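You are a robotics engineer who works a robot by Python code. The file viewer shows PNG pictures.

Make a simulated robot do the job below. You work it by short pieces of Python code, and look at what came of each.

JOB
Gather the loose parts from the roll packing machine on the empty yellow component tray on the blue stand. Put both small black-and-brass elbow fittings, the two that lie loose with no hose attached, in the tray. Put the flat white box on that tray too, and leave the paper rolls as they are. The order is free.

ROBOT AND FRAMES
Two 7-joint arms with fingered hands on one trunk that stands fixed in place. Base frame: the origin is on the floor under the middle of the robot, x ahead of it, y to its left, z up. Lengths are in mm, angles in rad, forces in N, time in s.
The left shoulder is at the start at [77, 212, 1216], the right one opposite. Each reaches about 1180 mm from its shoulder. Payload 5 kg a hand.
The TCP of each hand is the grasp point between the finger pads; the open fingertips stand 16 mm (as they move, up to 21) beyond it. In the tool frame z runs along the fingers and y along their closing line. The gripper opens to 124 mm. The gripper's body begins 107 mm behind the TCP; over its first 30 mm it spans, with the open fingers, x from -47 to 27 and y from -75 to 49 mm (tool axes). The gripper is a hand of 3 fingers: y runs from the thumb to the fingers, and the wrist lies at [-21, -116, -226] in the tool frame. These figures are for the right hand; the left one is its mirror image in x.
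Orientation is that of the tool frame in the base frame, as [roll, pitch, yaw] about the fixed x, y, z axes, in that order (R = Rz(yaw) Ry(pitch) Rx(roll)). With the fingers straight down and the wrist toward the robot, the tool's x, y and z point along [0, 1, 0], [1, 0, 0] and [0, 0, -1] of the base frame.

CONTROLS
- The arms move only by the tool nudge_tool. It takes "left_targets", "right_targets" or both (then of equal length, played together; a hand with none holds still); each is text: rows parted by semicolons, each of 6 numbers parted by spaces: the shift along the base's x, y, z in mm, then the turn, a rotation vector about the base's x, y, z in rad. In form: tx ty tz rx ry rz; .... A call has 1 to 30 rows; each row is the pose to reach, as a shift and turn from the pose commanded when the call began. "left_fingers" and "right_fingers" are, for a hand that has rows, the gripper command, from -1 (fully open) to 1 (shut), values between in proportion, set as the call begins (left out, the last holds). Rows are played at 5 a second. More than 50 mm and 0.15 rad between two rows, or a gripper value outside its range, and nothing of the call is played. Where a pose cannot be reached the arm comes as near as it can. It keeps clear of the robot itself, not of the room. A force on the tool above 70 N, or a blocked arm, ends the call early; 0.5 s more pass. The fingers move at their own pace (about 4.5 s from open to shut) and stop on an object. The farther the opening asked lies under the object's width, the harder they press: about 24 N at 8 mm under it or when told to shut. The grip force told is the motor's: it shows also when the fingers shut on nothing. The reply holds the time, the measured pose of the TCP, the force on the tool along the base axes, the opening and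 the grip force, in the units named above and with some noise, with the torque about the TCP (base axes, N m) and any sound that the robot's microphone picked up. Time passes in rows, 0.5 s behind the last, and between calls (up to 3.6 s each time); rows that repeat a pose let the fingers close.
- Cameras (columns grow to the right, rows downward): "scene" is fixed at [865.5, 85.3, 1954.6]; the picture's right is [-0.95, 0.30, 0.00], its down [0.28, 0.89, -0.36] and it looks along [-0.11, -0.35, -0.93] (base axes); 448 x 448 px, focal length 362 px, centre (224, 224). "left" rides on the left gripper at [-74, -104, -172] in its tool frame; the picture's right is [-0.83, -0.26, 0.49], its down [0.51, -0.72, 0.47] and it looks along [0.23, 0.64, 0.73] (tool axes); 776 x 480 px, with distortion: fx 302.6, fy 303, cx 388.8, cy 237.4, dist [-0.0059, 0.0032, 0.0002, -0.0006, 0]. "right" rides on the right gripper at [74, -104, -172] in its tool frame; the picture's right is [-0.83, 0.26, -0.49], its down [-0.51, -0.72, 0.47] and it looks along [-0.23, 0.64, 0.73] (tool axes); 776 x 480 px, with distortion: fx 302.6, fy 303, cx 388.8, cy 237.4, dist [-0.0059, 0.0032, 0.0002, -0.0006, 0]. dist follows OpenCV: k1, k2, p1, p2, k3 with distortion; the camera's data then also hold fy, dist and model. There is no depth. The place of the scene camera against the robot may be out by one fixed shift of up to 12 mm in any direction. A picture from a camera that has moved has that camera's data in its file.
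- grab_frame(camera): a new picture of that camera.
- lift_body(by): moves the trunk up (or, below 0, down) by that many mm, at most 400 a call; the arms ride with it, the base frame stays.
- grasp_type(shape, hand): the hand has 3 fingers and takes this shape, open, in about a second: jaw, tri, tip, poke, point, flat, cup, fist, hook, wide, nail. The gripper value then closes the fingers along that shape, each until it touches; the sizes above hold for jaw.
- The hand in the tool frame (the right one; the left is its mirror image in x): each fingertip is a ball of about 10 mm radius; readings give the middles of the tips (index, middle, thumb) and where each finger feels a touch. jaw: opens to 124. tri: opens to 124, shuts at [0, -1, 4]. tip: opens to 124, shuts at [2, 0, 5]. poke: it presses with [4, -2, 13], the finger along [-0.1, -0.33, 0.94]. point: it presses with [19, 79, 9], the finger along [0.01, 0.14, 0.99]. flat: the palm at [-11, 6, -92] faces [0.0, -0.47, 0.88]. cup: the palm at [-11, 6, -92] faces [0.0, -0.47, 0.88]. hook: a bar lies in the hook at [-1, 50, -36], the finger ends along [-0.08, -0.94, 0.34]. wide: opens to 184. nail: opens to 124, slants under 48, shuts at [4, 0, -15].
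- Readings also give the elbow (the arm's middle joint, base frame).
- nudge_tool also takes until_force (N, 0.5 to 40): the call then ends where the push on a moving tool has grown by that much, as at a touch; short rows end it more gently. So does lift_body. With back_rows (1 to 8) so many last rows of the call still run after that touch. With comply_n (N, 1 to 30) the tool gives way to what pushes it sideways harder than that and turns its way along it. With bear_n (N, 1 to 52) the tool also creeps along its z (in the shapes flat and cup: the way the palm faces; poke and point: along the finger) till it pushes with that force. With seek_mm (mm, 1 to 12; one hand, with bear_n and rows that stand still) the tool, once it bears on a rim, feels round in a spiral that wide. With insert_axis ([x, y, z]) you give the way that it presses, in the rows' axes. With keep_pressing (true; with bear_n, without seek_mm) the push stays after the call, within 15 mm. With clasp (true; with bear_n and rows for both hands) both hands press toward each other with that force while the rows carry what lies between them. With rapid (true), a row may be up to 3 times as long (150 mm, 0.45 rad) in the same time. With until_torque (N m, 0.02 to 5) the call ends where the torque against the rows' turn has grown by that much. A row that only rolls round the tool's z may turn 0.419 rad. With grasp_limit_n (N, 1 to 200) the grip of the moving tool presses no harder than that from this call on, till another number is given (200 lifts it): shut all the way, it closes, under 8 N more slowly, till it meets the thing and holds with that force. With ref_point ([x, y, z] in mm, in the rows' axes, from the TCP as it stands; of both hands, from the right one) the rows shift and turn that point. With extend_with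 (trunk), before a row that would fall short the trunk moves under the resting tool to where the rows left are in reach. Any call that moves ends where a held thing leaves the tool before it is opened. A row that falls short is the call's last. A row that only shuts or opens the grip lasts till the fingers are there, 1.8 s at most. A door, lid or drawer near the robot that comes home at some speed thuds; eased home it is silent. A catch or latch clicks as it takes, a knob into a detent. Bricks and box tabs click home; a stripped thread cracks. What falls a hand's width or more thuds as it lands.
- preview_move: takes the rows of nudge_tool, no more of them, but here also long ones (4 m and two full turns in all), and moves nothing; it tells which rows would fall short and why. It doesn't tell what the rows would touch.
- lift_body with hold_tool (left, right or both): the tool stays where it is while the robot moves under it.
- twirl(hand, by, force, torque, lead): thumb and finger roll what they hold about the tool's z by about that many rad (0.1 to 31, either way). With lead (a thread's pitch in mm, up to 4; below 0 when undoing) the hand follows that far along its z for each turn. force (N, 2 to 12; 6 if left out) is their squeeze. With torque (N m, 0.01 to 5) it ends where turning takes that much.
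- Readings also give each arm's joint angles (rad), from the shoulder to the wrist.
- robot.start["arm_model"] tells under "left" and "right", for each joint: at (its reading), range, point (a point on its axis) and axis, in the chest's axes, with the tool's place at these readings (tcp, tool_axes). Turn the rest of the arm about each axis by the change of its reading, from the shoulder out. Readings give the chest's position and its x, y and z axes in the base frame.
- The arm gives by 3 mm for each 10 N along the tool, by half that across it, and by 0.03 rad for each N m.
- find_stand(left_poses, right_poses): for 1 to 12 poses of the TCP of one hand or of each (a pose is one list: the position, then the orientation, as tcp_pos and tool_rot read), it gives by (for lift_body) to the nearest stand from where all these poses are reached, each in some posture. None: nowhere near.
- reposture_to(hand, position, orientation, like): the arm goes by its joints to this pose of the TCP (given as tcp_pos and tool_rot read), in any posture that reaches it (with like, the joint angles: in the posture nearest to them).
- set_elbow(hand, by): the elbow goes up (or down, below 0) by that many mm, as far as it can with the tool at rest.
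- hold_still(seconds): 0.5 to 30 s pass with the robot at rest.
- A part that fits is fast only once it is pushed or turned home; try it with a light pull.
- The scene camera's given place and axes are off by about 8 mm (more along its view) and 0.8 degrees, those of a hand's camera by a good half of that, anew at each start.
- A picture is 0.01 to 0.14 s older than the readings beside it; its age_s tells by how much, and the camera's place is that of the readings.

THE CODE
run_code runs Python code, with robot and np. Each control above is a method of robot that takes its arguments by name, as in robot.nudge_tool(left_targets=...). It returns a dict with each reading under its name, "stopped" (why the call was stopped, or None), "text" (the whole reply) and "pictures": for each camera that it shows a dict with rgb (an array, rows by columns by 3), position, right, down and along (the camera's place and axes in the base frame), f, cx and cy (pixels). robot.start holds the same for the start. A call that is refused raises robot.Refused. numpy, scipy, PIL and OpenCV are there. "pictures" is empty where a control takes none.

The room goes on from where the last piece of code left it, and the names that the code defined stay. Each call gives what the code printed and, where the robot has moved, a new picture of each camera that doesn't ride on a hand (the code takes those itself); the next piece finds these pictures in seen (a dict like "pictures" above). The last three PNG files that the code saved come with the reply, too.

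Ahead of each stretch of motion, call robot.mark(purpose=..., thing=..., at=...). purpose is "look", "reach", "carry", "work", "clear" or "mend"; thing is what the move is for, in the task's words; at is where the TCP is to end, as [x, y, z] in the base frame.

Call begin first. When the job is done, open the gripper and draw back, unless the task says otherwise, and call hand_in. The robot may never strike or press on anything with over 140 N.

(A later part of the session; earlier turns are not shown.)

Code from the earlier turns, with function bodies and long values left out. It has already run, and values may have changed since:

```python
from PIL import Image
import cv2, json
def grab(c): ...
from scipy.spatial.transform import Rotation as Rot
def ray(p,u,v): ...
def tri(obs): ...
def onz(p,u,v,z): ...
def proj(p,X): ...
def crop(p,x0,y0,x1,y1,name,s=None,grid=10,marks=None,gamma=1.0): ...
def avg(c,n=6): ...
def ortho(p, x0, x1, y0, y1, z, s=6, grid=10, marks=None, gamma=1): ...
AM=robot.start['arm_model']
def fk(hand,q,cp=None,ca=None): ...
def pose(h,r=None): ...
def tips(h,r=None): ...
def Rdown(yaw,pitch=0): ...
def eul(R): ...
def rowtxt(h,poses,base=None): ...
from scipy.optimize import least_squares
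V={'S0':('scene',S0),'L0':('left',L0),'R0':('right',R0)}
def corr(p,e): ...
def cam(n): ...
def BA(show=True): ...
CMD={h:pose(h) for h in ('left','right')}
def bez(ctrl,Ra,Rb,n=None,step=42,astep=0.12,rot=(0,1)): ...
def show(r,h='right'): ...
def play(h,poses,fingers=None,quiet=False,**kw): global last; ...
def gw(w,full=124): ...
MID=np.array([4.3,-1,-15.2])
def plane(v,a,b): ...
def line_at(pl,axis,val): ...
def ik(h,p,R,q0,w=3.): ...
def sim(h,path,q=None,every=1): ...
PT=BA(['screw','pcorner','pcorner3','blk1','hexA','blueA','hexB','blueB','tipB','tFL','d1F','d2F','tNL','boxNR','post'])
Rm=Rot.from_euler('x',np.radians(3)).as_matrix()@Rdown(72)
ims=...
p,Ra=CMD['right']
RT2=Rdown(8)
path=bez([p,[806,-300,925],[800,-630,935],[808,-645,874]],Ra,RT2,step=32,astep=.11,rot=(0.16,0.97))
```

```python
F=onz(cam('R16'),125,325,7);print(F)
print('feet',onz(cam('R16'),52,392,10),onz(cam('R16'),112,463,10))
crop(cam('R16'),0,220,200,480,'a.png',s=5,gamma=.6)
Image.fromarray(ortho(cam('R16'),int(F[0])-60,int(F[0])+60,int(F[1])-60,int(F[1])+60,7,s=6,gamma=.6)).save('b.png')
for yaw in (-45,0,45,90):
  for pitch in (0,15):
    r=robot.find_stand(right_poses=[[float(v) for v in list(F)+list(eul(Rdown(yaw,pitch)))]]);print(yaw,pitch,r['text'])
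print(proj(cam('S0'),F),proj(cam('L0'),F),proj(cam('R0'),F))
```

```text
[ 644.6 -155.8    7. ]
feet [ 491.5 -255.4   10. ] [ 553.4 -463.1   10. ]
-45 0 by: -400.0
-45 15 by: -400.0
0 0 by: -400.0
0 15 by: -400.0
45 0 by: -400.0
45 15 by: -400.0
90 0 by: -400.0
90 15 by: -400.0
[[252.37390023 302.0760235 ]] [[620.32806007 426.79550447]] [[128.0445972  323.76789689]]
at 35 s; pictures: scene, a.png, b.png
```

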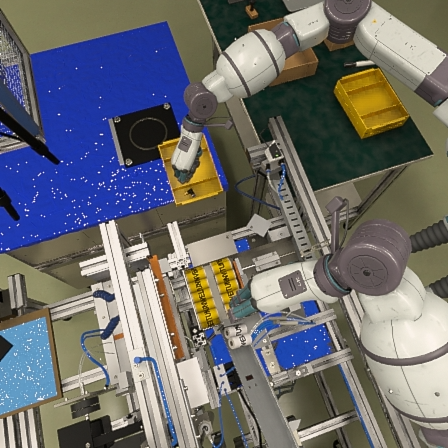

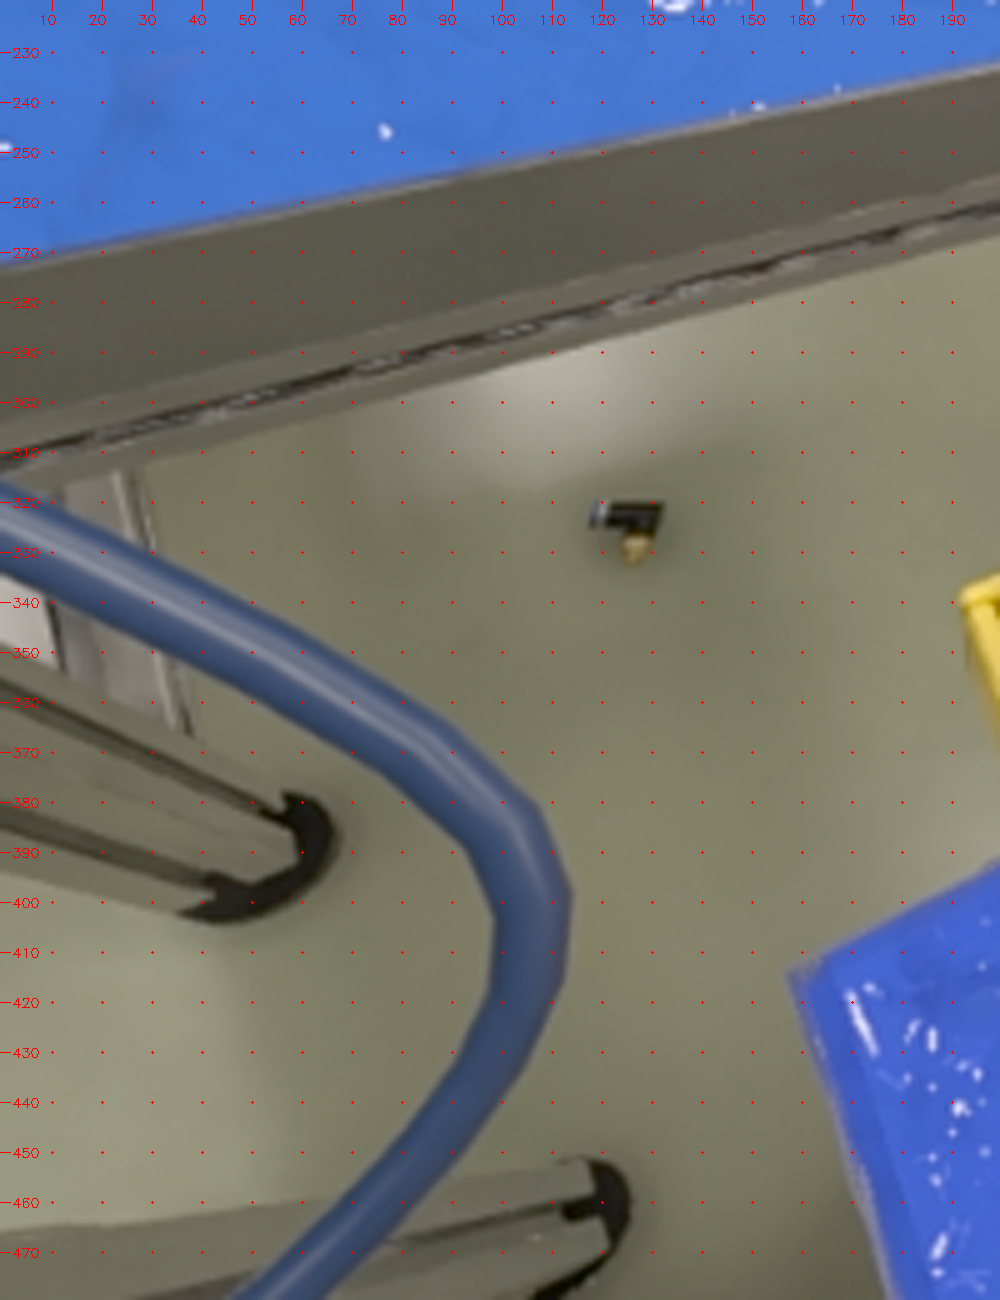

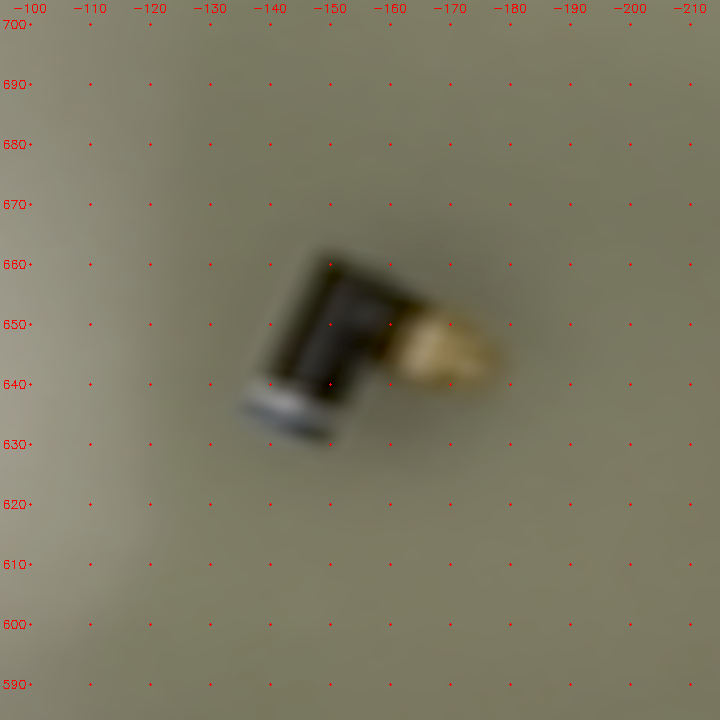

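```python
import time
def onx(p,u,v,x):
    o,d=ray(p,u,v);return (o+d*(x-o[0])/d[0]).round(1)
def ony(p,u,v,y):
    o,d=ray(p,u,v);return (o+d*(y-o[1])/d[1]).round(1)
crop(cam('S16'),260,280,448,448,'a.png',s=7,gamma=.7)
crop(cam('S0'),215,130,448,310,'b.png',s=6,gamma=.6)
crop(cam('L16'),160,340,620,480,'c.png',s=4,gamma=.6,grid=20)
print('shelf corner',tri([(cam('R16'),307,210),(cam('R0'),229,188),(cam('R5'),226,184)]))
print('shelf bottom',tri([(cam('R16'),300,229),(cam('R5'),224,210)]))
```

```text
shelf corner (array([ 912.5, -296.3,  693.8]), [1.3, 1.8, 1.3])
shelf bottom (array([ 912.8, -300.7,  641.6]), [0.0, 0.0])
at 35 s; pictures: a.png, b.png, c.png
```

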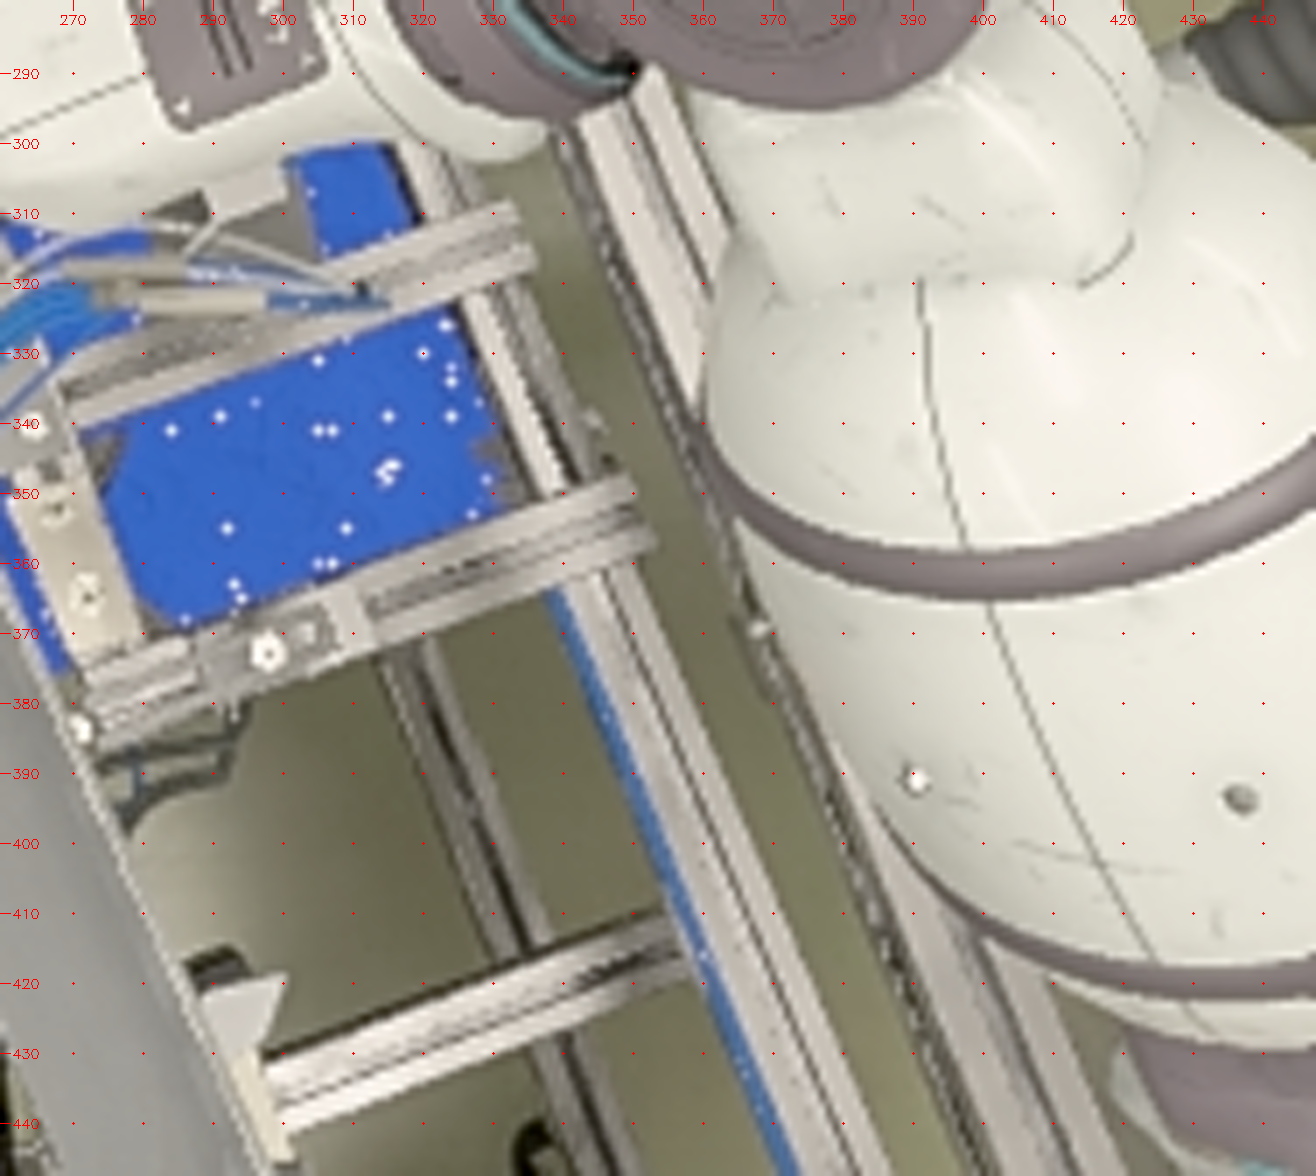

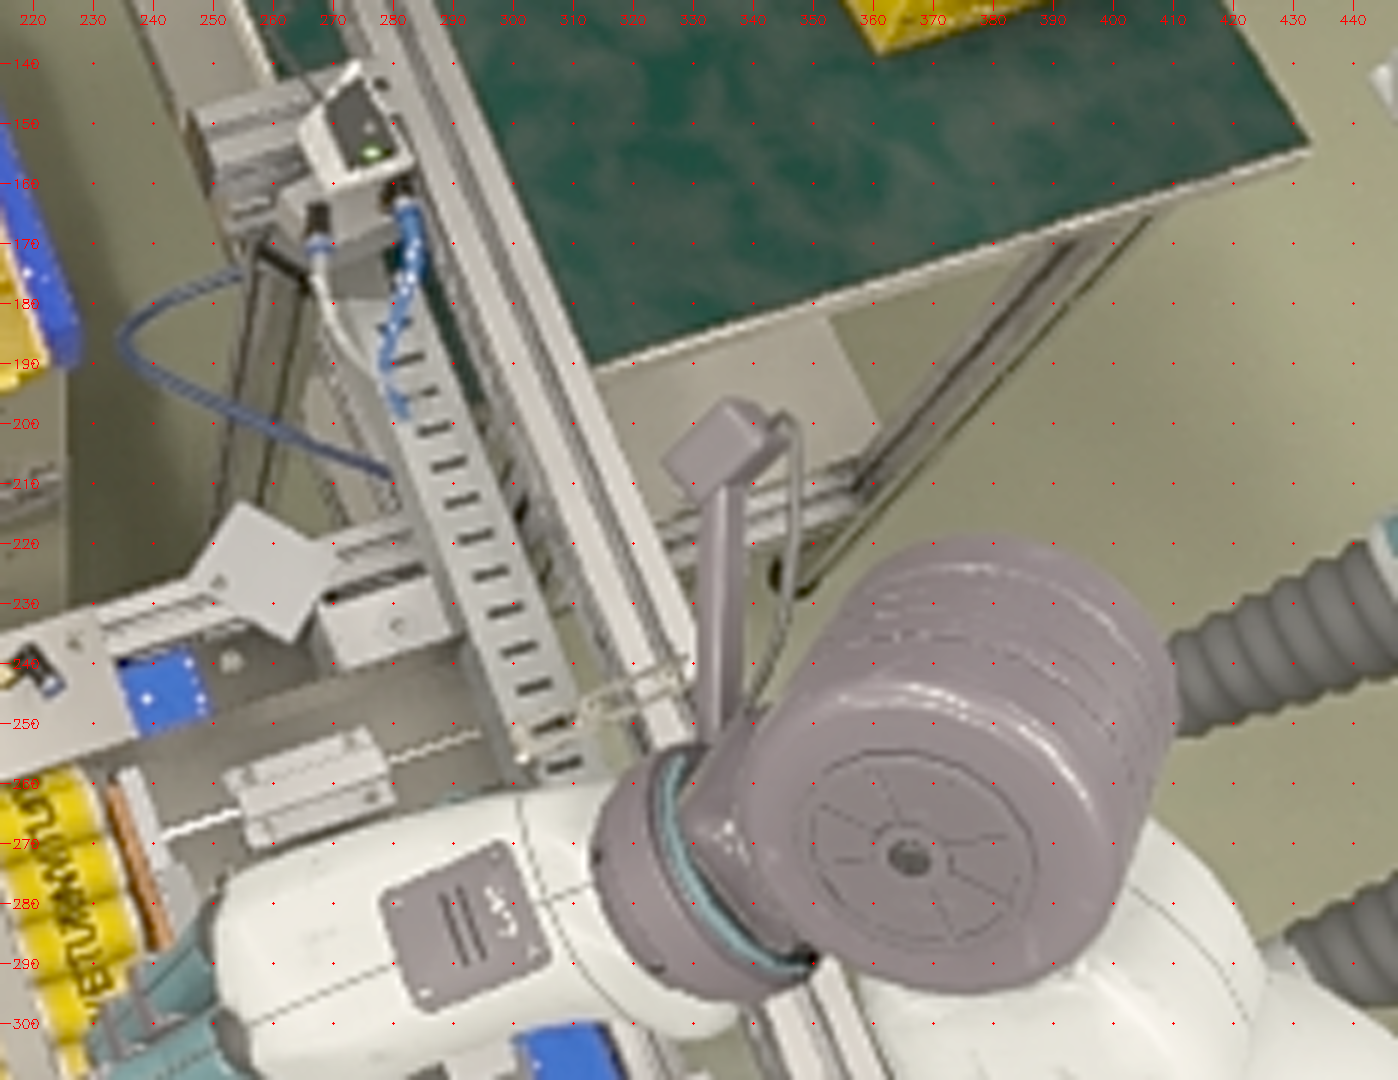

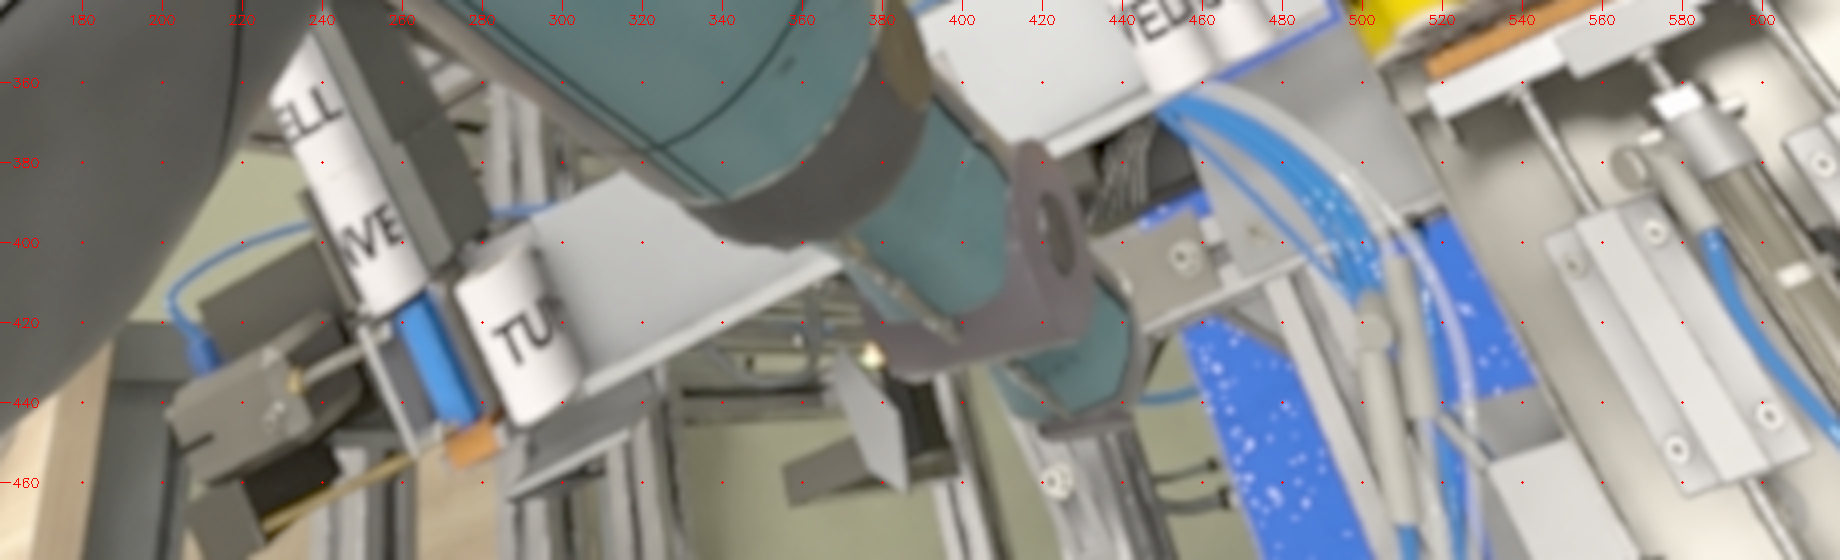

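```python
S=cam('S0')
for n,uv in [('low rail far edge a',(313,374)),('low rail near edge a',(322.5,370)),('low rail far b',(342,446)),('low rail near b',(351,446)),('mid rail far',(341,364)),('mid near',(348,361)),('mid far b',(375,447)),('mid near b',(387,447)),('cross end',(352,353)),('cross end2',(335,313)),('top far',(401,440)),('top near',(419,440))]:
    print(n,[onx(S,*uv,x) for x in (471,491,511)])
print('R low rail',[onx(cam('R16'),*uv,511) for uv in [(26,314),(38,366)]])
print('table foot',onz(S,346,226,10),'table corner',[onz(S,432.5,154,z) for z in (700,750,800)],[onz(S,313,191,z) for z in (700,750,800)])
print('bellows',[onz(S,410,245,z) for z in (100,400,700,1000)],[onz(S,447,228,z) for z in (100,400,700,1000)],[onz(S,432,290,z) for z in (100,400,700,1000)])
for z in (7,100,200,300,400,500,600):
    print(z,robot.find_stand(right_poses=[[645,-156,z]+[float(v) for v in eul(Rdown(-20))]])['text'],robot.find_stand(left_poses=[[645,-156,z]+[float(v) for v in eul(Rdown(-20))]])['text'])
```

```text
low rail far edge a [array([471. , 275.7, -36.7]), array([491. , 266.3,  63. ]), array([511. , 256.9, 162.7])]
low rail near edge a [array([471. , 251.7, 198. ]), array([491. , 243.5, 286. ]), array([511. , 235.3, 373.9])]
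low rail far b [array([471. , 605.1, -13.9]), array([491. , 579.2,  84.6]), array([511. , 553.3, 183.2])]
low rail near b [array([471. , 569.9, 165.8]), array([491. , 545.8, 255.4]), array([511. , 521.7, 345. ])]
mid rail far [array([471. , 224.4, 519.5]), array([491. , 217.6, 591.3]), array([511. , 210.7, 663.2])]
mid near [array([471. , 214. , 616.4]), array([491. , 207.7, 683.5]), array([511. , 201.4, 750.5])]
mid far b [array([471. , 505.6, 511.1]), array([491. , 484.7, 583.4]), array([511. , 463.8, 655.7])]
mid near b [array([471. , 480.1, 640.1]), array([491. , 460.5, 705.9]), array([511. , 440.9, 771.8])]
cross end [array([471. , 188.5, 693.5]), array([491. , 183.5, 756.6]), array([511. , 178.5, 819.8])]
cross end2 [array([471. ,  53.7, 696.6]), array([491. ,  55.4, 759.6]), array([511. ,  57.1, 822.6])]
top far [array([471. , 432.9, 788.5]), array([491. , 415.7, 846.9]), array([511. , 398.4, 905.3])]
top near [array([471. , 410.2, 913. ]), array([491. , 394.1, 965.2]), array([ 511. ,  378. , 1017.3])]
R low rail [array([ 511. , -116.2,  168.2]), array([ 511. , -232.7,  169.7])]
table foot [ -11.2 -391.5   10. ] table corner [array([-157.3, -392. ,  700. ]), array([-116.4, -372.9,  750. ]), array([ -75.4, -353.8,  800. ])] [array([ 359.8, -392.5,  700. ]), array([ 380.2, -373.3,  750. ]), array([ 400.5, -354.2,  800. ])]
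bellows [array([-247.7, -161.9,  100. ]), array([ -66.9, -121.5,  400. ]), array([113.9, -81. , 700. ]), array([ 294.7,  -40.6, 1000. ])] [array([-485.5, -184.7,  100. ]), array([-266.2, -140.5,  400. ]), array([-46.9, -96.4, 700. ]), array([ 172.3,  -52.3, 1000. ])] [array([-236.1,   88.4,  100. ]), array([-57.2,  88.3, 400. ]), array([121.8,  88.3, 700. ]), array([ 300.7,   88.3, 1000. ])]
7 by: -400.0 by: None
100 by: -300.0 by: -400.0
200 by: -200.0 by: -300.0
300 by: -100.0 by: -200.0
400 by: -100.0 by: -100.0
500 by: 0.0 by: 0.0
600 by: 0.0 by: 0.0
at 35 s; pictures: scene
```

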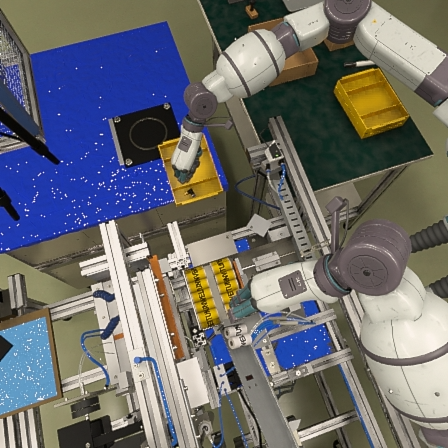

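```python
L=cam('L16')
print('white roll',tri([(cam('S0'),231,343),(L,440,328)]))
print('roll TU',onx(L,290,423,812),'conv rolls',onx(L,245,385,880),'cyl',onx(L,225,435,790),onx(L,203,412,800))
print('tall',onx(L,140,130,1000),onx(L,200,157,960),onx(L,200,157,1000))
PL=np.array([640,400,1310.]);RL=Rdown(0)
pathL=bez([CMD['left'][0],[720,150,1310],PL],CMD['left'][1],RL)
print(robot.preview_move(left_targets=rowtxt('left',pathL,CMD['left']))['text'])
q=sim('left',pathL,every=2)
```

```text
white roll (array([843.9,  46.3, 962.8]), [0.9, 0.9])
roll TU [812.  364.9 972.3] conv rolls [ 880.   392.6 1046.7] cyl [ 790.   353.6 1108.8] [ 800.   307.8 1175.9]
tall [1000.   151.6 1384.8] [ 960.   112.9 1342.3] [1000.   137.1 1330.6]
every row is in reach
left fingertips at the last pose, as now bent (base frame): [[710.0, 390.0, 1305.0], [710.0, 415.0, 1304.0], [567.0, 399.0, 1307.0]]
[ 752.   15. 1264.] [ 2.17  0.48 -1.09  1.75 -2.03  1.83 -2.05] 0.0 elbow [ 513.  403. 1274.] wrist [ 636.   36. 1490.]
[ 735.   80. 1282.] [ 2.17  0.6  -1.04  1.81 -1.97  1.85 -2.11] 0.0 elbow [ 487.  454. 1273.] wrist [ 619.  102. 1507.]
[ 713.  160. 1296.] [ 2.17  0.74 -0.99  1.87 -1.91  1.85 -2.18] 0.0 elbow [ 446.  512. 1268.] wrist [ 597.  181. 1521.]
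[ 690.  240. 1304.] [ 2.15  0.89 -0.93  1.91 -1.85  1.84 -2.27] 0.0 elbow [ 397.  565. 1260.] wrist [ 574.  261. 1530.]
[ 665.  320. 1309.] [ 2.13  1.04 -0.88  1.93 -1.79  1.82 -2.39] 0.0 elbow [ 340.  610. 1251.] wrist [ 549.  341. 1534.]
[ 644.  387. 1310.] [ 2.1   1.17 -0.84  1.92 -1.74  1.79 -2.5 ] 0.0 elbow [ 288.  640. 1244.] wrist [ 528.  408. 1536.]
[ 640.  400. 1310.] [ 2.1   1.19 -0.84  1.91 -1.73  1.78 -2.52] 0.0 elbow [ 278.  646. 1243.] wrist [ 524.  421. 1536.]
at 35 s; pictures: scene
```

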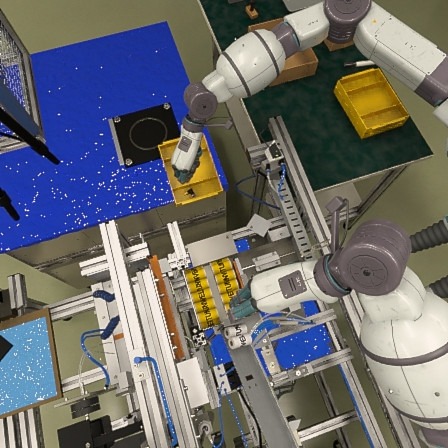

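```python
PL=np.array([660,330,1300.])
p,Ra=CMD['right'];RX=Rdown(90,45)
pathR=bez([p,[790,-430,1130],[850,101,1145]],Ra,RX,n=19)
pathL=bez([CMD['left'][0],[730,130,1305],PL],CMD['left'][1],RL,n=12);pathL+= [pathL[-1]]*(len(pathR)-len(pathL))
r=robot.preview_move(left_targets=rowtxt('left',pathL,CMD['left']),right_targets=rowtxt('right',pathR,CMD['right']));print(r['text'])
q=sim('right',pathR+[([960,101,1055],RX)],every=3)
if r['text'].startswith('every row'):
    robot.mark(purpose='reach',thing='flat white box',at=[960,101,1055])
    last=robot.grasp_type(shape='jaw',hand='right')
    last=robot.nudge_tool(left_targets=rowtxt('left',pathL,CMD['left']),right_targets=rowtxt('right',pathR,CMD['right']),right_fingers=-1)
    print(last['text'])
    if last['stopped'] is None: CMD['left']=pathL[-1];CMD['right']=pathR[-1]
    else: CMD={h:pose(h) for h in CMD}
    V['R17']=('right',avg('right',6));V['S17']=('scene',avg('scene',6));V['L17']=('left',avg('left',6))
    crop(cam('R17'),0,0,776,480,'a.png',s=2,grid=50,gamma=.8)
    crop(cam('L17'),0,0,776,480,'b.png',s=2,grid=50,gamma=.8)
    crop(cam('S17'),0,0,448,448,'c.png',s=3,grid=50,gamma=.8)
```

```text
right hand would fall short: row 17, 18, 19 (row 17: joint 2 at its end (1 is at the shoulder); short by 6.0 mm and 0.017 rad; the last pose is in reach with the trunk moved by 50.0 mm; with extend_with the robot looks for a place from which the rows are in reach)
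left fingertips at the last pose, as now bent (base frame): [[730.0, 320.0, 1295.0], [730.0, 345.0, 1294.0], [587.0, 329.0, 1297.0]]
right fingertips at the last pose, as now bent (base frame): [[836.0, 108.0, 1151.0], [814.0, 98.0, 1200.0], [836.0, 92.0, 1156.0]]
[ 802. -487.  926.] [-0.74  2.    0.96  1.41  2.22 -0.72 -0.75] 0.0 elbow [ 298. -635. 1267.] wrist [ 722. -583. 1148.]
[ 801. -428. 1013.] [-0.59  1.99  0.97  1.57  2.1  -0.73 -0.69] 0.0 elbow [ 285. -637. 1297.] wrist [ 708. -521. 1230.]
[ 807. -326. 1074.] [-0.51  2.07  0.98  1.7   1.98 -0.67 -0.61] 0.0 elbow [ 306. -617. 1332.] wrist [ 700. -420. 1285.]
[ 817. -213. 1110.] [-0.48  2.22  0.99  1.78  1.86 -0.57 -0.53] 0.0 elbow [ 348. -577. 1370.] wrist [ 697. -310. 1312.]
[ 829.  -96. 1131.] [-0.47  2.4   1.    1.8   1.72 -0.47 -0.43] 0.0 elbow [ 397. -513. 1408.] wrist [ 697. -198. 1323.]
[ 841.   22. 1141.] [-0.75  2.52  1.39  1.75  1.4  -0.65 -0.39] 0.1 elbow [ 468. -464. 1333.] wrist [ 701.  -88. 1323.]
[ 850.  101. 1145.] [-0.92  2.52  1.57  1.8   1.24 -0.65 -0.47] 51.1 elbow [ 482. -464. 1273.] wrist [ 683.  -70. 1302.]
[ 960  101 1055] [-1.08  2.52  1.57  1.63  1.27 -0.47 -0.69] 99.9 elbow [ 486. -464. 1207.] wrist [ 753. -110. 1203.]
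at 35 s; pictures: scene
```

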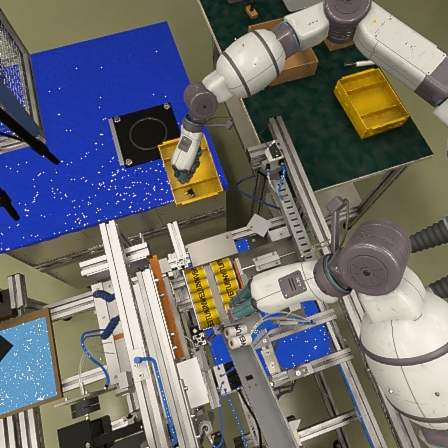

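```python
WR=np.array([-21,-116,-226.])
def stand(wrist,d):
    # hand in line with direction d
    a=-WR/np.linalg.norm(WR);d=np.array(d,float)/np.linalg.norm(d)
    R0_=Rdown(0);R=Rot.align_vectors([d],[R0_@a])[0].as_matrix()@R0_
    p=np.array(wrist)-R@WR
    t=robot.find_stand(right_poses=[[float(v) for v in list(p)+list(eul(R))]])['text']
    return None if 'None' in t else float(t.split()[-1])
sh=np.array([77,-212,1215.])
t0=time.time()
for ang in (90,60,30,0,-20,-40,-55,-70,-90,-110,-130):
    d=np.array([np.cos(np.radians(ang)),0,np.sin(np.radians(ang))])
    print(ang,[(r_,stand(sh+[0,-100,0]+d*r_,d)) for r_ in (850,900,950,1000,1100,1200,1300)])
print(time.time()-t0)
```

```text
90 [(850, 100.0), (900, 100.0), (950, 100.0), (1000, None), (1100, None), (1200, None), (1300, None)]
60 [(850, 100.0), (900, 100.0), (950, None), (1000, None), (1100, None), (1200, None), (1300, None)]
30 [(850, 100.0), (900, None), (950, None), (1000, None), (1100, None), (1200, None), (1300, None)]
0 [(850, -100.0), (900, None), (950, None), (1000, None), (1100, None), (1200, None), (1300, None)]
-20 [(850, -300.0), (900, -400.0), (950, -400.0), (1000, -400.0), (1100, None), (1200, None), (1300, None)]
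-40 [(850, -200.0), (900, -300.0), (950, -300.0), (1000, -400.0), (1100, -400.0), (1200, None), (1300, None)]
-55 [(850, -200.0), (900, -200.0), (950, -300.0), (1000, -300.0), (1100, -400.0), (1200, -400.0), (1300, None)]
-70 [(850, -200.0), (900, -200.0), (950, -300.0), (1000, -300.0), (1100, -400.0), (1200, -400.0), (1300, None)]
-90 [(850, -200.0), (900, -200.0), (950, -300.0), (1000, -300.0), (1100, None), (1200, -400.0), (1300, None)]
-110 [(850, -200.0), (900, -200.0), (950, -300.0), (1000, -400.0), (1100, -400.0), (1200, None), (1300, None)]
-130 [(850, -300.0), (900, -400.0), (950, -400.0), (1000, -400.0), (1100, None), (1200, None), (1300, None)]
4.263040065765381
at 35 s; pictures: scene
```

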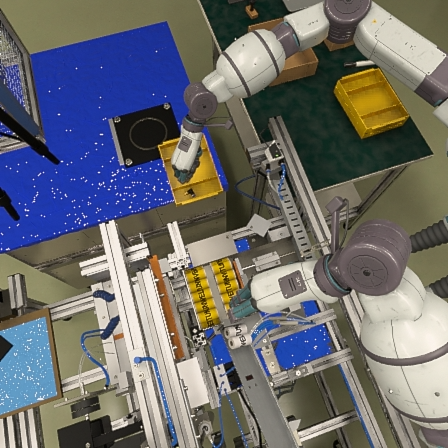

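```python
B=[]
for ang in (90,70,50,30,15,0,-10,-20,-30,-40,-50,-60,-70,-80,-110,-120,-130,-140):
    d=np.array([np.cos(np.radians(ang)),0,np.sin(np.radians(ang))]);lo,hi=700,1400
    for i in range(8):
        m=(lo+hi)/2;w=sh+[0,-200,0]+d*m
        if stand(w,w-[150,-212,820 if ang<-5 else 1215]) is None: hi=m
        else: lo=m
    w=sh+[0,-200,0]+d*lo;B.append((ang,w));print(ang,lo,w.round(),stand(w,w-[150,-212,820 if ang<-5 else 1215]))
for sel in (lambda a:a<=-20,lambda a:a>=50):
    W=np.array([w for a,w in B if sel(a)])
    s=least_squares(lambda x:np.linalg.norm(W-[x[0],-212,x[1]],axis=1)-x[2],[100,800,900],loss='soft_l1');print(s.x.round(),s.fun.round())
```

```text
90 959.765625 [  77. -412. 2175.] 100.0
70 940.625 [ 399. -412. 2099.] 100.0
50 907.8125 [ 661. -412. 1910.] 100.0
30 869.53125 [ 830. -412. 1650.] 100.0
15 850.390625 [ 898. -412. 1435.] 0.0
0 866.796875 [ 944. -412. 1215.] -200.0
-10 926.953125 [ 990. -412. 1054.] -400.0
-20 1003.515625 [1020. -412.  872.] -400.0
-30 1077.34375 [1010. -412.  676.] -400.0
-40 1142.96875 [ 953. -412.  480.] -400.0
-50 1194.921875 [ 845. -412.  300.] -400.0
-60 1233.203125 [ 694. -412.  147.] -400.0
-70 1255.078125 [ 506. -412.   36.] -400.0
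-80 1257.8125 [ 295. -412.  -24.] -400.0
-110 1162.109375 [-320. -412.  123.] -400.0
-120 1101.953125 [-474. -412.  261.] -400.0
-130 1030.859375 [-586. -412.  425.] -400.0
-140 954.296875 [-654. -412.  602.] -400.0
[170. 819. 875.] [-0.  0.  1. -0. -0.  0. -0. -1.  0. -0.  0.]
[  49. 1338.  861.] [0. 0. 0.]
at 35 s; pictures: scene
```

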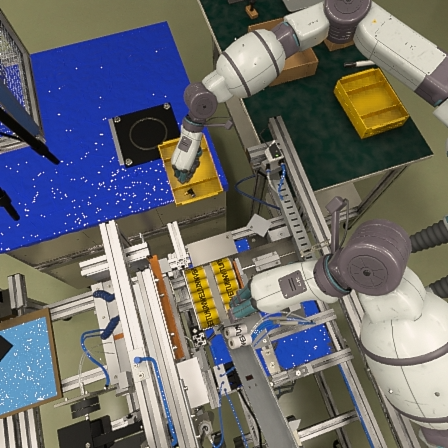

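```python
force=[645,-156,7]+[float(v) for v in eul(Rdown(-20))]
def okp(p,R):
    t=robot.find_stand(right_poses=[force,[float(v) for v in list(p)+list(eul(R))]])['text']
    return 'None' not in t
Rin=Rot.from_euler('x',np.radians(60)).as_matrix()@Rdown(0)
t0=time.time()
for y in (-90,-170):
    print('y',y, list(range(-50,501,50)))
    for z in range(700,99,-75):
        print(z,''.join('  .' if okp([x,y,z],Rin) else '  X' for x in range(-50,501,50)))
print(time.time()-t0)
for yaw in (155,-116): print(yaw,robot.find_stand(right_poses=[[645,-148,0]+[float(v) for v in eul(Rdown(yaw))]])['text'])
```

```text
y -90 [-50, 0, 50, 100, 150, 200, 250, 300, 350, 400, 450, 500]
700   X  X  X  X  X  X  X  X  X  X  X  X
625   .  X  X  X  X  X  X  X  X  X  X  X
550   .  X  X  X  X  X  X  X  X  X  X  .
475   X  X  X  X  X  X  X  X  .  .  .  .
400   .  X  X  X  X  X  X  .  .  .  .  .
325   .  .  X  X  X  X  .  .  .  .  .  .
250   .  X  X  X  X  X  .  .  .  .  .  .
175   X  X  X  X  X  .  .  .  .  .  .  .
100   X  X  X  X  X  .  .  .  .  .  .  .
y -170 [-50, 0, 50, 100, 150, 200, 250, 300, 350, 400, 450, 500]
700   .  X  X  X  X  X  X  X  X  X  X  X
625   .  .  X  X  X  X  X  X  X  X  X  X
550   .  .  .  X  X  X  X  X  X  X  .  .
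475   .  .  .  .  .  .  .  .  .  .  .  .
400   .  .  .  .  .  .  .  .  .  .  .  .
325   .  .  .  .  .  .  .  .  .  .  .  .
250   .  .  .  .  .  .  .  .  .  .  .  .
175   .  .  .  .  .  .  .  .  .  .  .  .
100   X  X  X  X  .  .  .  .  .  .  .  .
11.096555233001709
155 by: -400.0
-116 by: -400.0
at 35 s; pictures: scene
```

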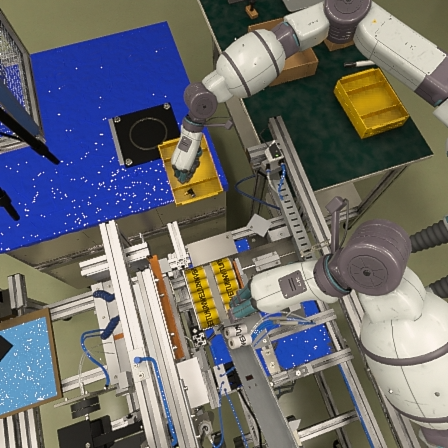

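```python
BOX={
'toprail':([464,-575,880],[510,900,990]),
'machine':([468,-300,585],[930,900,960]),
'duct':([500,-490,880],[615,-380,1025]),'duct2':([500,-400,880],[570,-100,1000]),
'hoses':([520,-20,900],[860,200,1030]),
'beam':([880,-345,880],[930,-180,950]),
'gantry':([945,-270,880],[1200,40,1320]),'gantry2':([950,40,1135],[1200,500,1400]),
'leg1':([468,-278,0],[514,-232,900]),'leg2':([528,-490,0],[600,-438,900]),
'lowrail':([468,-255,140],[514,900,210]),
'table':([-130,-1600,0],[530,-368,755]),
'bin':([0,-740,750],[260,-450,840]),'carton':([0,-1200,750],[500,-740,880]),
'stand':([670,-1300,0],[1480,-470,815]),'tray':([700,-680,790],[880,-440,858]),
'floor':([-2000,-2000,-100],[2000,2000,0]),
}
BN=list(BOX);BL=np.array([BOX[k][0] for k in BN],float);BH=np.array([BOX[k][1] for k in BN],float)
def chest_at(d):
    # d: lowering in mm
    th=np.radians(np.interp(d,TD,TP));ax=np.array([[np.cos(th),0,-np.sin(th)],[0,1,0],[np.sin(th),0,np.cos(th)]])
    return np.array([np.interp(d,TD,TX),-0.6,1224.5-d]),ax
TD=[0,411];TP=[29,52];TX=[59.3,160]
def rodr(a,t):
    K=np.array([[0,-a[2],a[1]],[a[2],0,-a[0]],[-a[1],a[0],0]])
    return np.eye(3)+np.sin(t)[:,None,None]*K+(1-np.cos(t))[:,None,None]*(K@K)
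def fkv(Q,d=0,h='right'):
    Q=np.atleast_2d(Q);n=len(Q);m=AM[h];cp,ax=chest_at(d);ca=ax.T
    R=np.tile(ca,(n,1,1));t=np.tile(cp,(n,1));pts=[];axs=[]
    for i in range(7):
        p=np.array(m['point'][i]);a=np.array(m['axis'][i]);a=a/np.linalg.norm(a)
        pts.append(R@p+t);axs.append(R@a)
        Ri=rodr(a,Q[:,i]-m['at'][i]);t=np.einsum('nij,nj->ni',R,p-Ri@p)+t;R=R@Ri
    T=np.array(m['tool_axes']).T;U,_,Vt=np.linalg.svd(T)
    return R@np.array(m['tcp'])+t,R@(U@Vt),np.stack(pts,1),np.stack(axs,1)
HS=np.array([[-21,-83,-181,42],[-12,-45,-140,42],[-8,-10,-115,42],[-5,22,-95,36],[-8,-58,-85,27],[0,-48,-42,20],[5,52,-50,18],[-15,40,-55,18],[5,25,-20,13],[3,-25,-20,13],[74,-104,-172,28],[35,-95,-178,15]],float)
SN=['ua%d'%i for i in range(5)]+['elbow']+['fa%d'%i for i in range(7)]+['wrist']+['h%d'%i for i in range(len(HS))]
SR=np.r_[[58]*5,76,[55,50,60,72,70,52,45],62,HS[:,3]]
def spheres(Q,d=0):
    p,R,pts,axs=fkv(Q,d);s,e,w=pts[:,1],pts[:,3],pts[:,5]
    C=[s+(e-s)*f for f in (.25,.4,.55,.7,.85)]+[e]+[e+(w-e)*f for f in (.15,.3,.42,.54,.66,.78,.88)]+[w]+[p+R@x[:3] for x in HS]
    return np.stack(C,1)
def boxd(C,lo,hi):
    q=np.maximum(lo-C[...,None,:],C[...,None,:]-hi)
    return np.linalg.norm(np.maximum(q,0),axis=-1)+np.minimum(q.max(-1),0)
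def segd(C,a,b):
    a=np.array(a,float);b=np.array(b,float);t=np.clip((C-a)@(b-a)/((b-a)@(b-a)),0,1);return np.linalg.norm(C-a-t[...,None]*(b-a),axis=-1)
def clear(Q,d=0):
    C=spheres(Q,d);D=boxd(C,BL,BH)-SR[:,None]
    D[:,-4:-2,BN.index('floor')]+=100;D[:,-7:-4,BN.index('floor')]+=50
    cp,ax=chest_at(d);hip=cp-400*ax[2];knee=np.array([150,-90,np.interp(d,[0,411],[560,370])])
    B_=np.stack([segd(C,hip,cp)-140,segd(C,hip+[0,-88,0],knee)-65,segd(C,knee,[0,-90,60])-65,segd(C,cp,cp+300*ax[2])-100],-1)-SR[:,None]
    B_[:,:2]+=60
    return np.concatenate([D,B_],-1)
ON=BN+['torso','thigh','shin','head']
def worst(Q,d=0,k=3):
    D=clear(Q,d);m=D.min((0,1));out=[]
    for j in np.argsort(m)[:k]:
        i,s=np.unravel_index(D[:,:,j].argmin(),D.shape[:2]);out.append('%s/%s@%d:%d'%(ON[j],SN[s],i,m[j]))
    return out
QL,QH=np.array(AM['right']['range']).T
def ikc(p,R,d,q0,marg=70,wq=0.):
    def f(q):
        a,B_,_,_=fkv(q,d)
        return np.r_[10*(a[0]-p),3000*Rot.from_matrix(B_[0]@R.T).as_rotvec(),0.1*np.maximum(0,marg-clear(q,d)[0].min(0)),30*np.maximum(0,.3-np.minimum(q-QL,QH-q)),wq*(q-q0)]
    s=least_squares(f,np.clip(q0,QL+.03,QH-.03),bounds=(QL+.02,QH-.02),max_nfev=80);return s.x,np.linalg.norm(s.fun[:6])/10,s.cost
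print(worst(np.array(last['right_joint angles'])))
rng=np.random.default_rng(0)
for yaw,tilt in ((155,0),(155,10),(155,-10),(-116,0),(64,0),(-25,0)):
    R=Rdown(yaw)@Rot.from_euler('y',np.radians(tilt)).as_matrix();sol=[]
    for i in range(14):
        q,e,c=ikc(np.array([645,-148,12])-R@MID,R,411,np.r_[1.2,0,0,1,rng.uniform(QL[4:],QH[4:])])
        if e<1 and not any(np.abs(q-s[0]).max()<.3 for s in sol): sol.append((q,c))
    for q,c in sorted(sol,key=lambda s:s[1])[:3]:
        _,_,pts,_=fkv(q,411);print(yaw,tilt,q.round(2),pts[0,3].round(),pts[0,5].round(),worst(q,411))
```

```text
['duct/h10@0:57', 'tray/h9@0:63', 'beam/h6@0:101']
155 0 [ 1.29 -0.38  0.63  1.09  2.65  1.9   0.1 ] [367. -54. 389.] [ 760. -173.  222.] ['lowrail/fa3@0:38', 'floor/h4@0:54', 'leg1/fa3@0:58']
155 0 [ 1.19 -0.16  0.18  1.09  0.02 -1.96 -2.77] [ 337. -143.  353.] [ 760. -173.  222.] ['leg1/fa2@0:16', 'lowrail/fa3@0:16', 'thigh/elbow@0:54']
155 0 [ 1.19  0.06 -0.2   1.09 -2.67  1.9   0.61] [ 340. -234.  349.] [ 760. -173.  222.] ['leg1/fa2@0:-36', 'lowrail/fa3@0:15', 'floor/h4@0:54']
155 10 [ 1.23 -0.16  0.12  1.   -0.07 -1.97 -2.65] [ 357. -141.  361.] [ 775. -141.  215.] ['lowrail/fa3@0:27', 'leg1/fa2@0:33', 'floor/h4@0:51']
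155 10 [ 1.37  0.26 -0.78  1.    0.94 -1.76 -2.2 ] [ 406. -311.  391.] [ 775. -141.  215.] ['leg1/fa1@0:-47', 'table/elbow@0:-19', 'floor/h4@0:51']
155 10 [ 1.37  0.26 -0.78  1.   -2.2   1.76  0.94] [ 406. -311.  390.] [ 775. -140.  215.] ['leg1/fa1@0:-47', 'table/elbow@0:-18', 'floor/h4@0:51']
155 -10 [ 1.27 -0.38  0.69  1.15  2.75  1.91 -0.04] [361. -55. 385.] [ 744. -207.  224.] ['lowrail/fa3@0:31', 'leg1/fa3@0:37', 'floor/h4@0:55']
155 -10 [ 1.14  0.02 -0.05  1.15 -2.67  1.89  0.45] [ 317. -222.  340.] [ 744. -207.  224.] ['leg1/fa2@0:-43', 'lowrail/fa3@0:3', 'floor/h4@0:55']
155 -10 [ 1.17  0.19 -0.33  1.15 -2.36  1.79  0.6 ] [ 329. -292.  351.] [ 744. -207.  224.] ['leg1/fa2@0:-70', 'table/elbow@0:0', 'lowrail/fa3@0:10']
-116 0 [ 1.09  0.06 -0.51  1.27 -0.25 -1.92  2.46] [ 288. -225.  332.] [672. -34. 222.] ['lowrail/fa4@0:-13', 'leg1/fa2@0:29', 'floor/h4@0:54']
-116 0 [ 1.05 -0.02 -0.38  1.27  2.73  1.88 -0.78] [ 271. -189.  329.] [672. -34. 222.] ['lowrail/fa4@0:-16', 'shin/elbow@0:21', 'thigh/elbow@0:21']
-116 0 [ 1.65  0.38 -1.62  1.27 -2.28  1.7  -0.01] [ 481. -355.  459.] [672. -34. 222.] ['table/elbow@0:-63', 'leg1/fa1@0:-25', 'leg2/elbow@0:19']
64 0 [ 0.86  0.13 -0.04  1.48 -2.4   1.17  1.88] [ 186. -271.  322.] [ 618. -262.  222.] ['leg1/fa4@0:-72', 'lowrail/fa4@0:-22', 'table/elbow@0:21']
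64 0 [ 0.86  0.13 -0.04  1.48  0.74 -1.17 -1.26] [ 186. -271.  322.] [ 618. -262.  222.] ['leg1/fa4@0:-72', 'lowrail/fa4@0:-22', 'table/elbow@0:21']
-25 0 [ 0.73  0.14 -0.34  1.63 -0.46 -1.    0.98] [ 123. -266.  324.] [ 530. -123.  222.] ['lowrail/wrist@0:-41', 'table/elbow@0:25', 'leg1/fa4@0:27']
-25 0 [ 0.73  0.13 -0.33  1.63  2.68  1.   -2.17] [ 122. -264.  323.] [ 530. -123.  222.] ['lowrail/wrist@0:-41', 'leg1/fa4@0:28', 'table/elbow@0:28']
-25 0 [ 2.09  0.34 -2.55  1.63 -2.84  1.15 -0.47] [ 584. -354.  596.] [ 530. -123.  222.] ['machine/ua3@0:-44', 'lowrail/wrist@0:-41', 'leg1/fa3@0:-30']
at 35 s; pictures: none, as the robot has not moved
```

```python
for d in (330,350,370,390):
  for yaw,tilt in ((155,0),(155,8),(155,15)):
    R=Rdown(yaw)@Rot.from_euler('y',np.radians(tilt)).as_matrix()
    for q0 in ([1.2,-0.16,0.18,1,0.02,-1.8,-2.7],[1.29,-0.3,0.63,1.,2.6,1.8,0.1]):
        q,e,c=ikc(np.array([645,-148,12])-R@MID,R,d,np.array(q0))
        _,_,pts,_=fkv(q,d);print(d,yaw,tilt,round(e,1),q.round(2),pts[0,3].round(),pts[0,5].round(),worst(q,d))
```

```text
330 155 0 0.0 [ 1.27 -0.12  0.24  0.65 -0.01 -1.68 -2.8 ] [ 389. -163.  465.] [ 760. -173.  222.] ['leg1/fa2@0:11', 'floor/h4@0:54', 'machine/elbow@0:67']
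330 155 0 0.0 [ 1.35 -0.26  0.76  0.65  2.61  1.63  0.17] [ 410. -112.  487.] [ 760. -173.  222.] ['machine/elbow@0:38', 'leg1/fa2@0:43', 'floor/h4@0:54']
330 155 8 0.0 [ 1.35 -0.16  0.35  0.5  -0.23 -1.64 -2.73] [ 420. -149.  486.] [ 772. -147.  217.] ['leg1/elbow@0:19', 'machine/elbow@0:34', 'floor/h4@0:52']
330 155 8 0.0 [ 1.39 -0.23  0.67  0.5   2.6   1.61  0.34] [ 429. -127.  496.] [ 772. -147.  217.] ['machine/elbow@0:21', 'leg1/elbow@0:35', 'floor/h4@0:52']
330 155 15 0.9 [ 1.5  -0.11  0.17  0.18 -0.12 -1.52 -2.57] [ 477. -166.  528.] [ 782. -125.  209.] ['machine/elbow@0:-19', 'leg1/elbow@0:-10', 'floor/h4@0:49']
330 155 15 0.9 [ 1.51 -0.15  0.63  0.18  2.56  1.51  0.54] [ 477. -164.  529.] [ 782. -125.  209.] ['machine/elbow@0:-19', 'leg1/elbow@0:-7', 'floor/h4@0:49']
350 155 0 0.0 [ 1.24 -0.14  0.23  0.79 -0.01 -1.76 -2.8 ] [ 371. -154.  433.] [ 760. -173.  222.] ['leg1/fa2@0:12', 'floor/h4@0:54', 'lowrail/fa3@0:56']
350 155 0 0.0 [ 1.33 -0.31  0.74  0.79  2.61  1.71  0.14] [396. -90. 461.] [ 760. -173.  222.] ['leg1/fa2@0:52', 'floor/h4@0:54', 'machine/elbow@0:67']
350 155 8 0.0 [ 1.3  -0.17  0.28  0.68 -0.17 -1.75 -2.72] [ 394. -141.  448.] [ 772. -147.  217.] ['leg1/fa2@0:36', 'floor/h4@0:52', 'lowrail/fa3@0:68']
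350 155 8 0.0 [ 1.35 -0.27  0.63  0.68  2.61  1.7   0.3 ] [ 407. -103.  464.] [ 772. -147.  217.] ['floor/h4@0:52', 'machine/ua4@0:57', 'leg1/fa2@0:59']
350 155 15 0.0 [ 1.37 -0.19  0.35  0.54 -0.33 -1.71 -2.64] [ 423. -134.  467.] [ 782. -125.  209.] ['leg1/elbow@0:31', 'machine/ua4@0:45', 'floor/h4@0:49']
350 155 15 0.0 [ 1.4  -0.24  0.57  0.54  2.59  1.68  0.44] [ 428. -117.  474.] [ 782. -125.  209.] ['machine/ua4@0:38', 'leg1/elbow@0:45', 'floor/h4@0:49']
370 155 0 0.0 [ 1.22 -0.15  0.22  0.9  -0.01 -1.83 -2.8 ] [ 357. -148.  405.] [ 760. -173.  222.] ['leg1/fa2@0:14', 'lowrail/fa3@0:41', 'floor/h4@0:54']
370 155 0 0.0 [ 1.32 -0.34  0.72  0.9   2.61  1.77  0.11] [386. -73. 438.] [ 760. -173.  222.] ['floor/h4@0:54', 'leg1/fa3@0:56', 'lowrail/fa3@0:61']
370 155 8 0.0 [ 1.26 -0.19  0.26  0.81 -0.17 -1.83 -2.73] [ 377. -133.  417.] [ 772. -147.  217.] ['leg1/fa2@0:37', 'floor/h4@0:52', 'lowrail/fa3@0:53']
370 155 8 0.0 [ 1.32 -0.31  0.61  0.81  2.61  1.77  0.27] [393. -86. 438.] [ 772. -147.  217.] ['floor/h4@0:52', 'lowrail/fa3@0:64', 'leg1/fa2@0:66']
370 155 15 0.0 [ 1.32 -0.2   0.27  0.7  -0.27 -1.81 -2.65] [ 399. -127.  430.] [ 782. -125.  209.] ['floor/h4@0:49', 'leg1/elbow@0:49', 'lowrail/fa3@0:64']
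370 155 15 0.0 [ 1.35 -0.28  0.53  0.7   2.6   1.77  0.41] [407. -98. 443.] [ 783. -125.  209.] ['floor/h4@0:49', 'machine/ua4@0:69', 'lowrail/fa3@0:71']
390 155 0 0.0 [ 1.2  -0.16  0.21  1.   -0.   -1.9  -2.79] [ 346. -144.  379.] [ 760. -173.  222.] ['leg1/fa2@0:15', 'lowrail/fa3@0:29', 'floor/h4@0:54']
390 155 0 0.0 [ 1.31 -0.37  0.7   1.    2.61  1.83  0.09] [378. -59. 416.] [ 760. -173.  222.] ['lowrail/fa3@0:51', 'floor/h4@0:54', 'leg1/fa3@0:59']
390 155 8 0.0 [ 1.25 -0.2   0.25  0.92 -0.17 -1.89 -2.73] [ 365. -127.  390.] [ 772. -147.  217.] ['leg1/fa2@0:39', 'lowrail/fa3@0:39', 'floor/h4@0:52']
390 155 8 0.0 [ 1.31 -0.34  0.59  0.92  2.61  1.84  0.25] [382. -72. 414.] [ 772. -147.  217.] ['floor/h4@0:52', 'lowrail/fa3@0:53', 'leg1/fa3@0:71']
390 155 15 0.0 [ 1.29 -0.2   0.22  0.83 -0.24 -1.89 -2.65] [ 383. -124.  399.] [ 782. -125.  209.] ['lowrail/fa3@0:48', 'floor/h4@0:49', 'leg1/fa2@0:53']
390 155 15 0.0 [ 1.33 -0.31  0.51  0.83  2.6   1.84  0.38] [393. -83. 416.] [ 783. -125.  209.] ['floor/h4@0:49', 'lowrail/fa3@0:57', 'leg1/fa2@0:78']
at 35 s; pictures: none, as the robot has not moved
```

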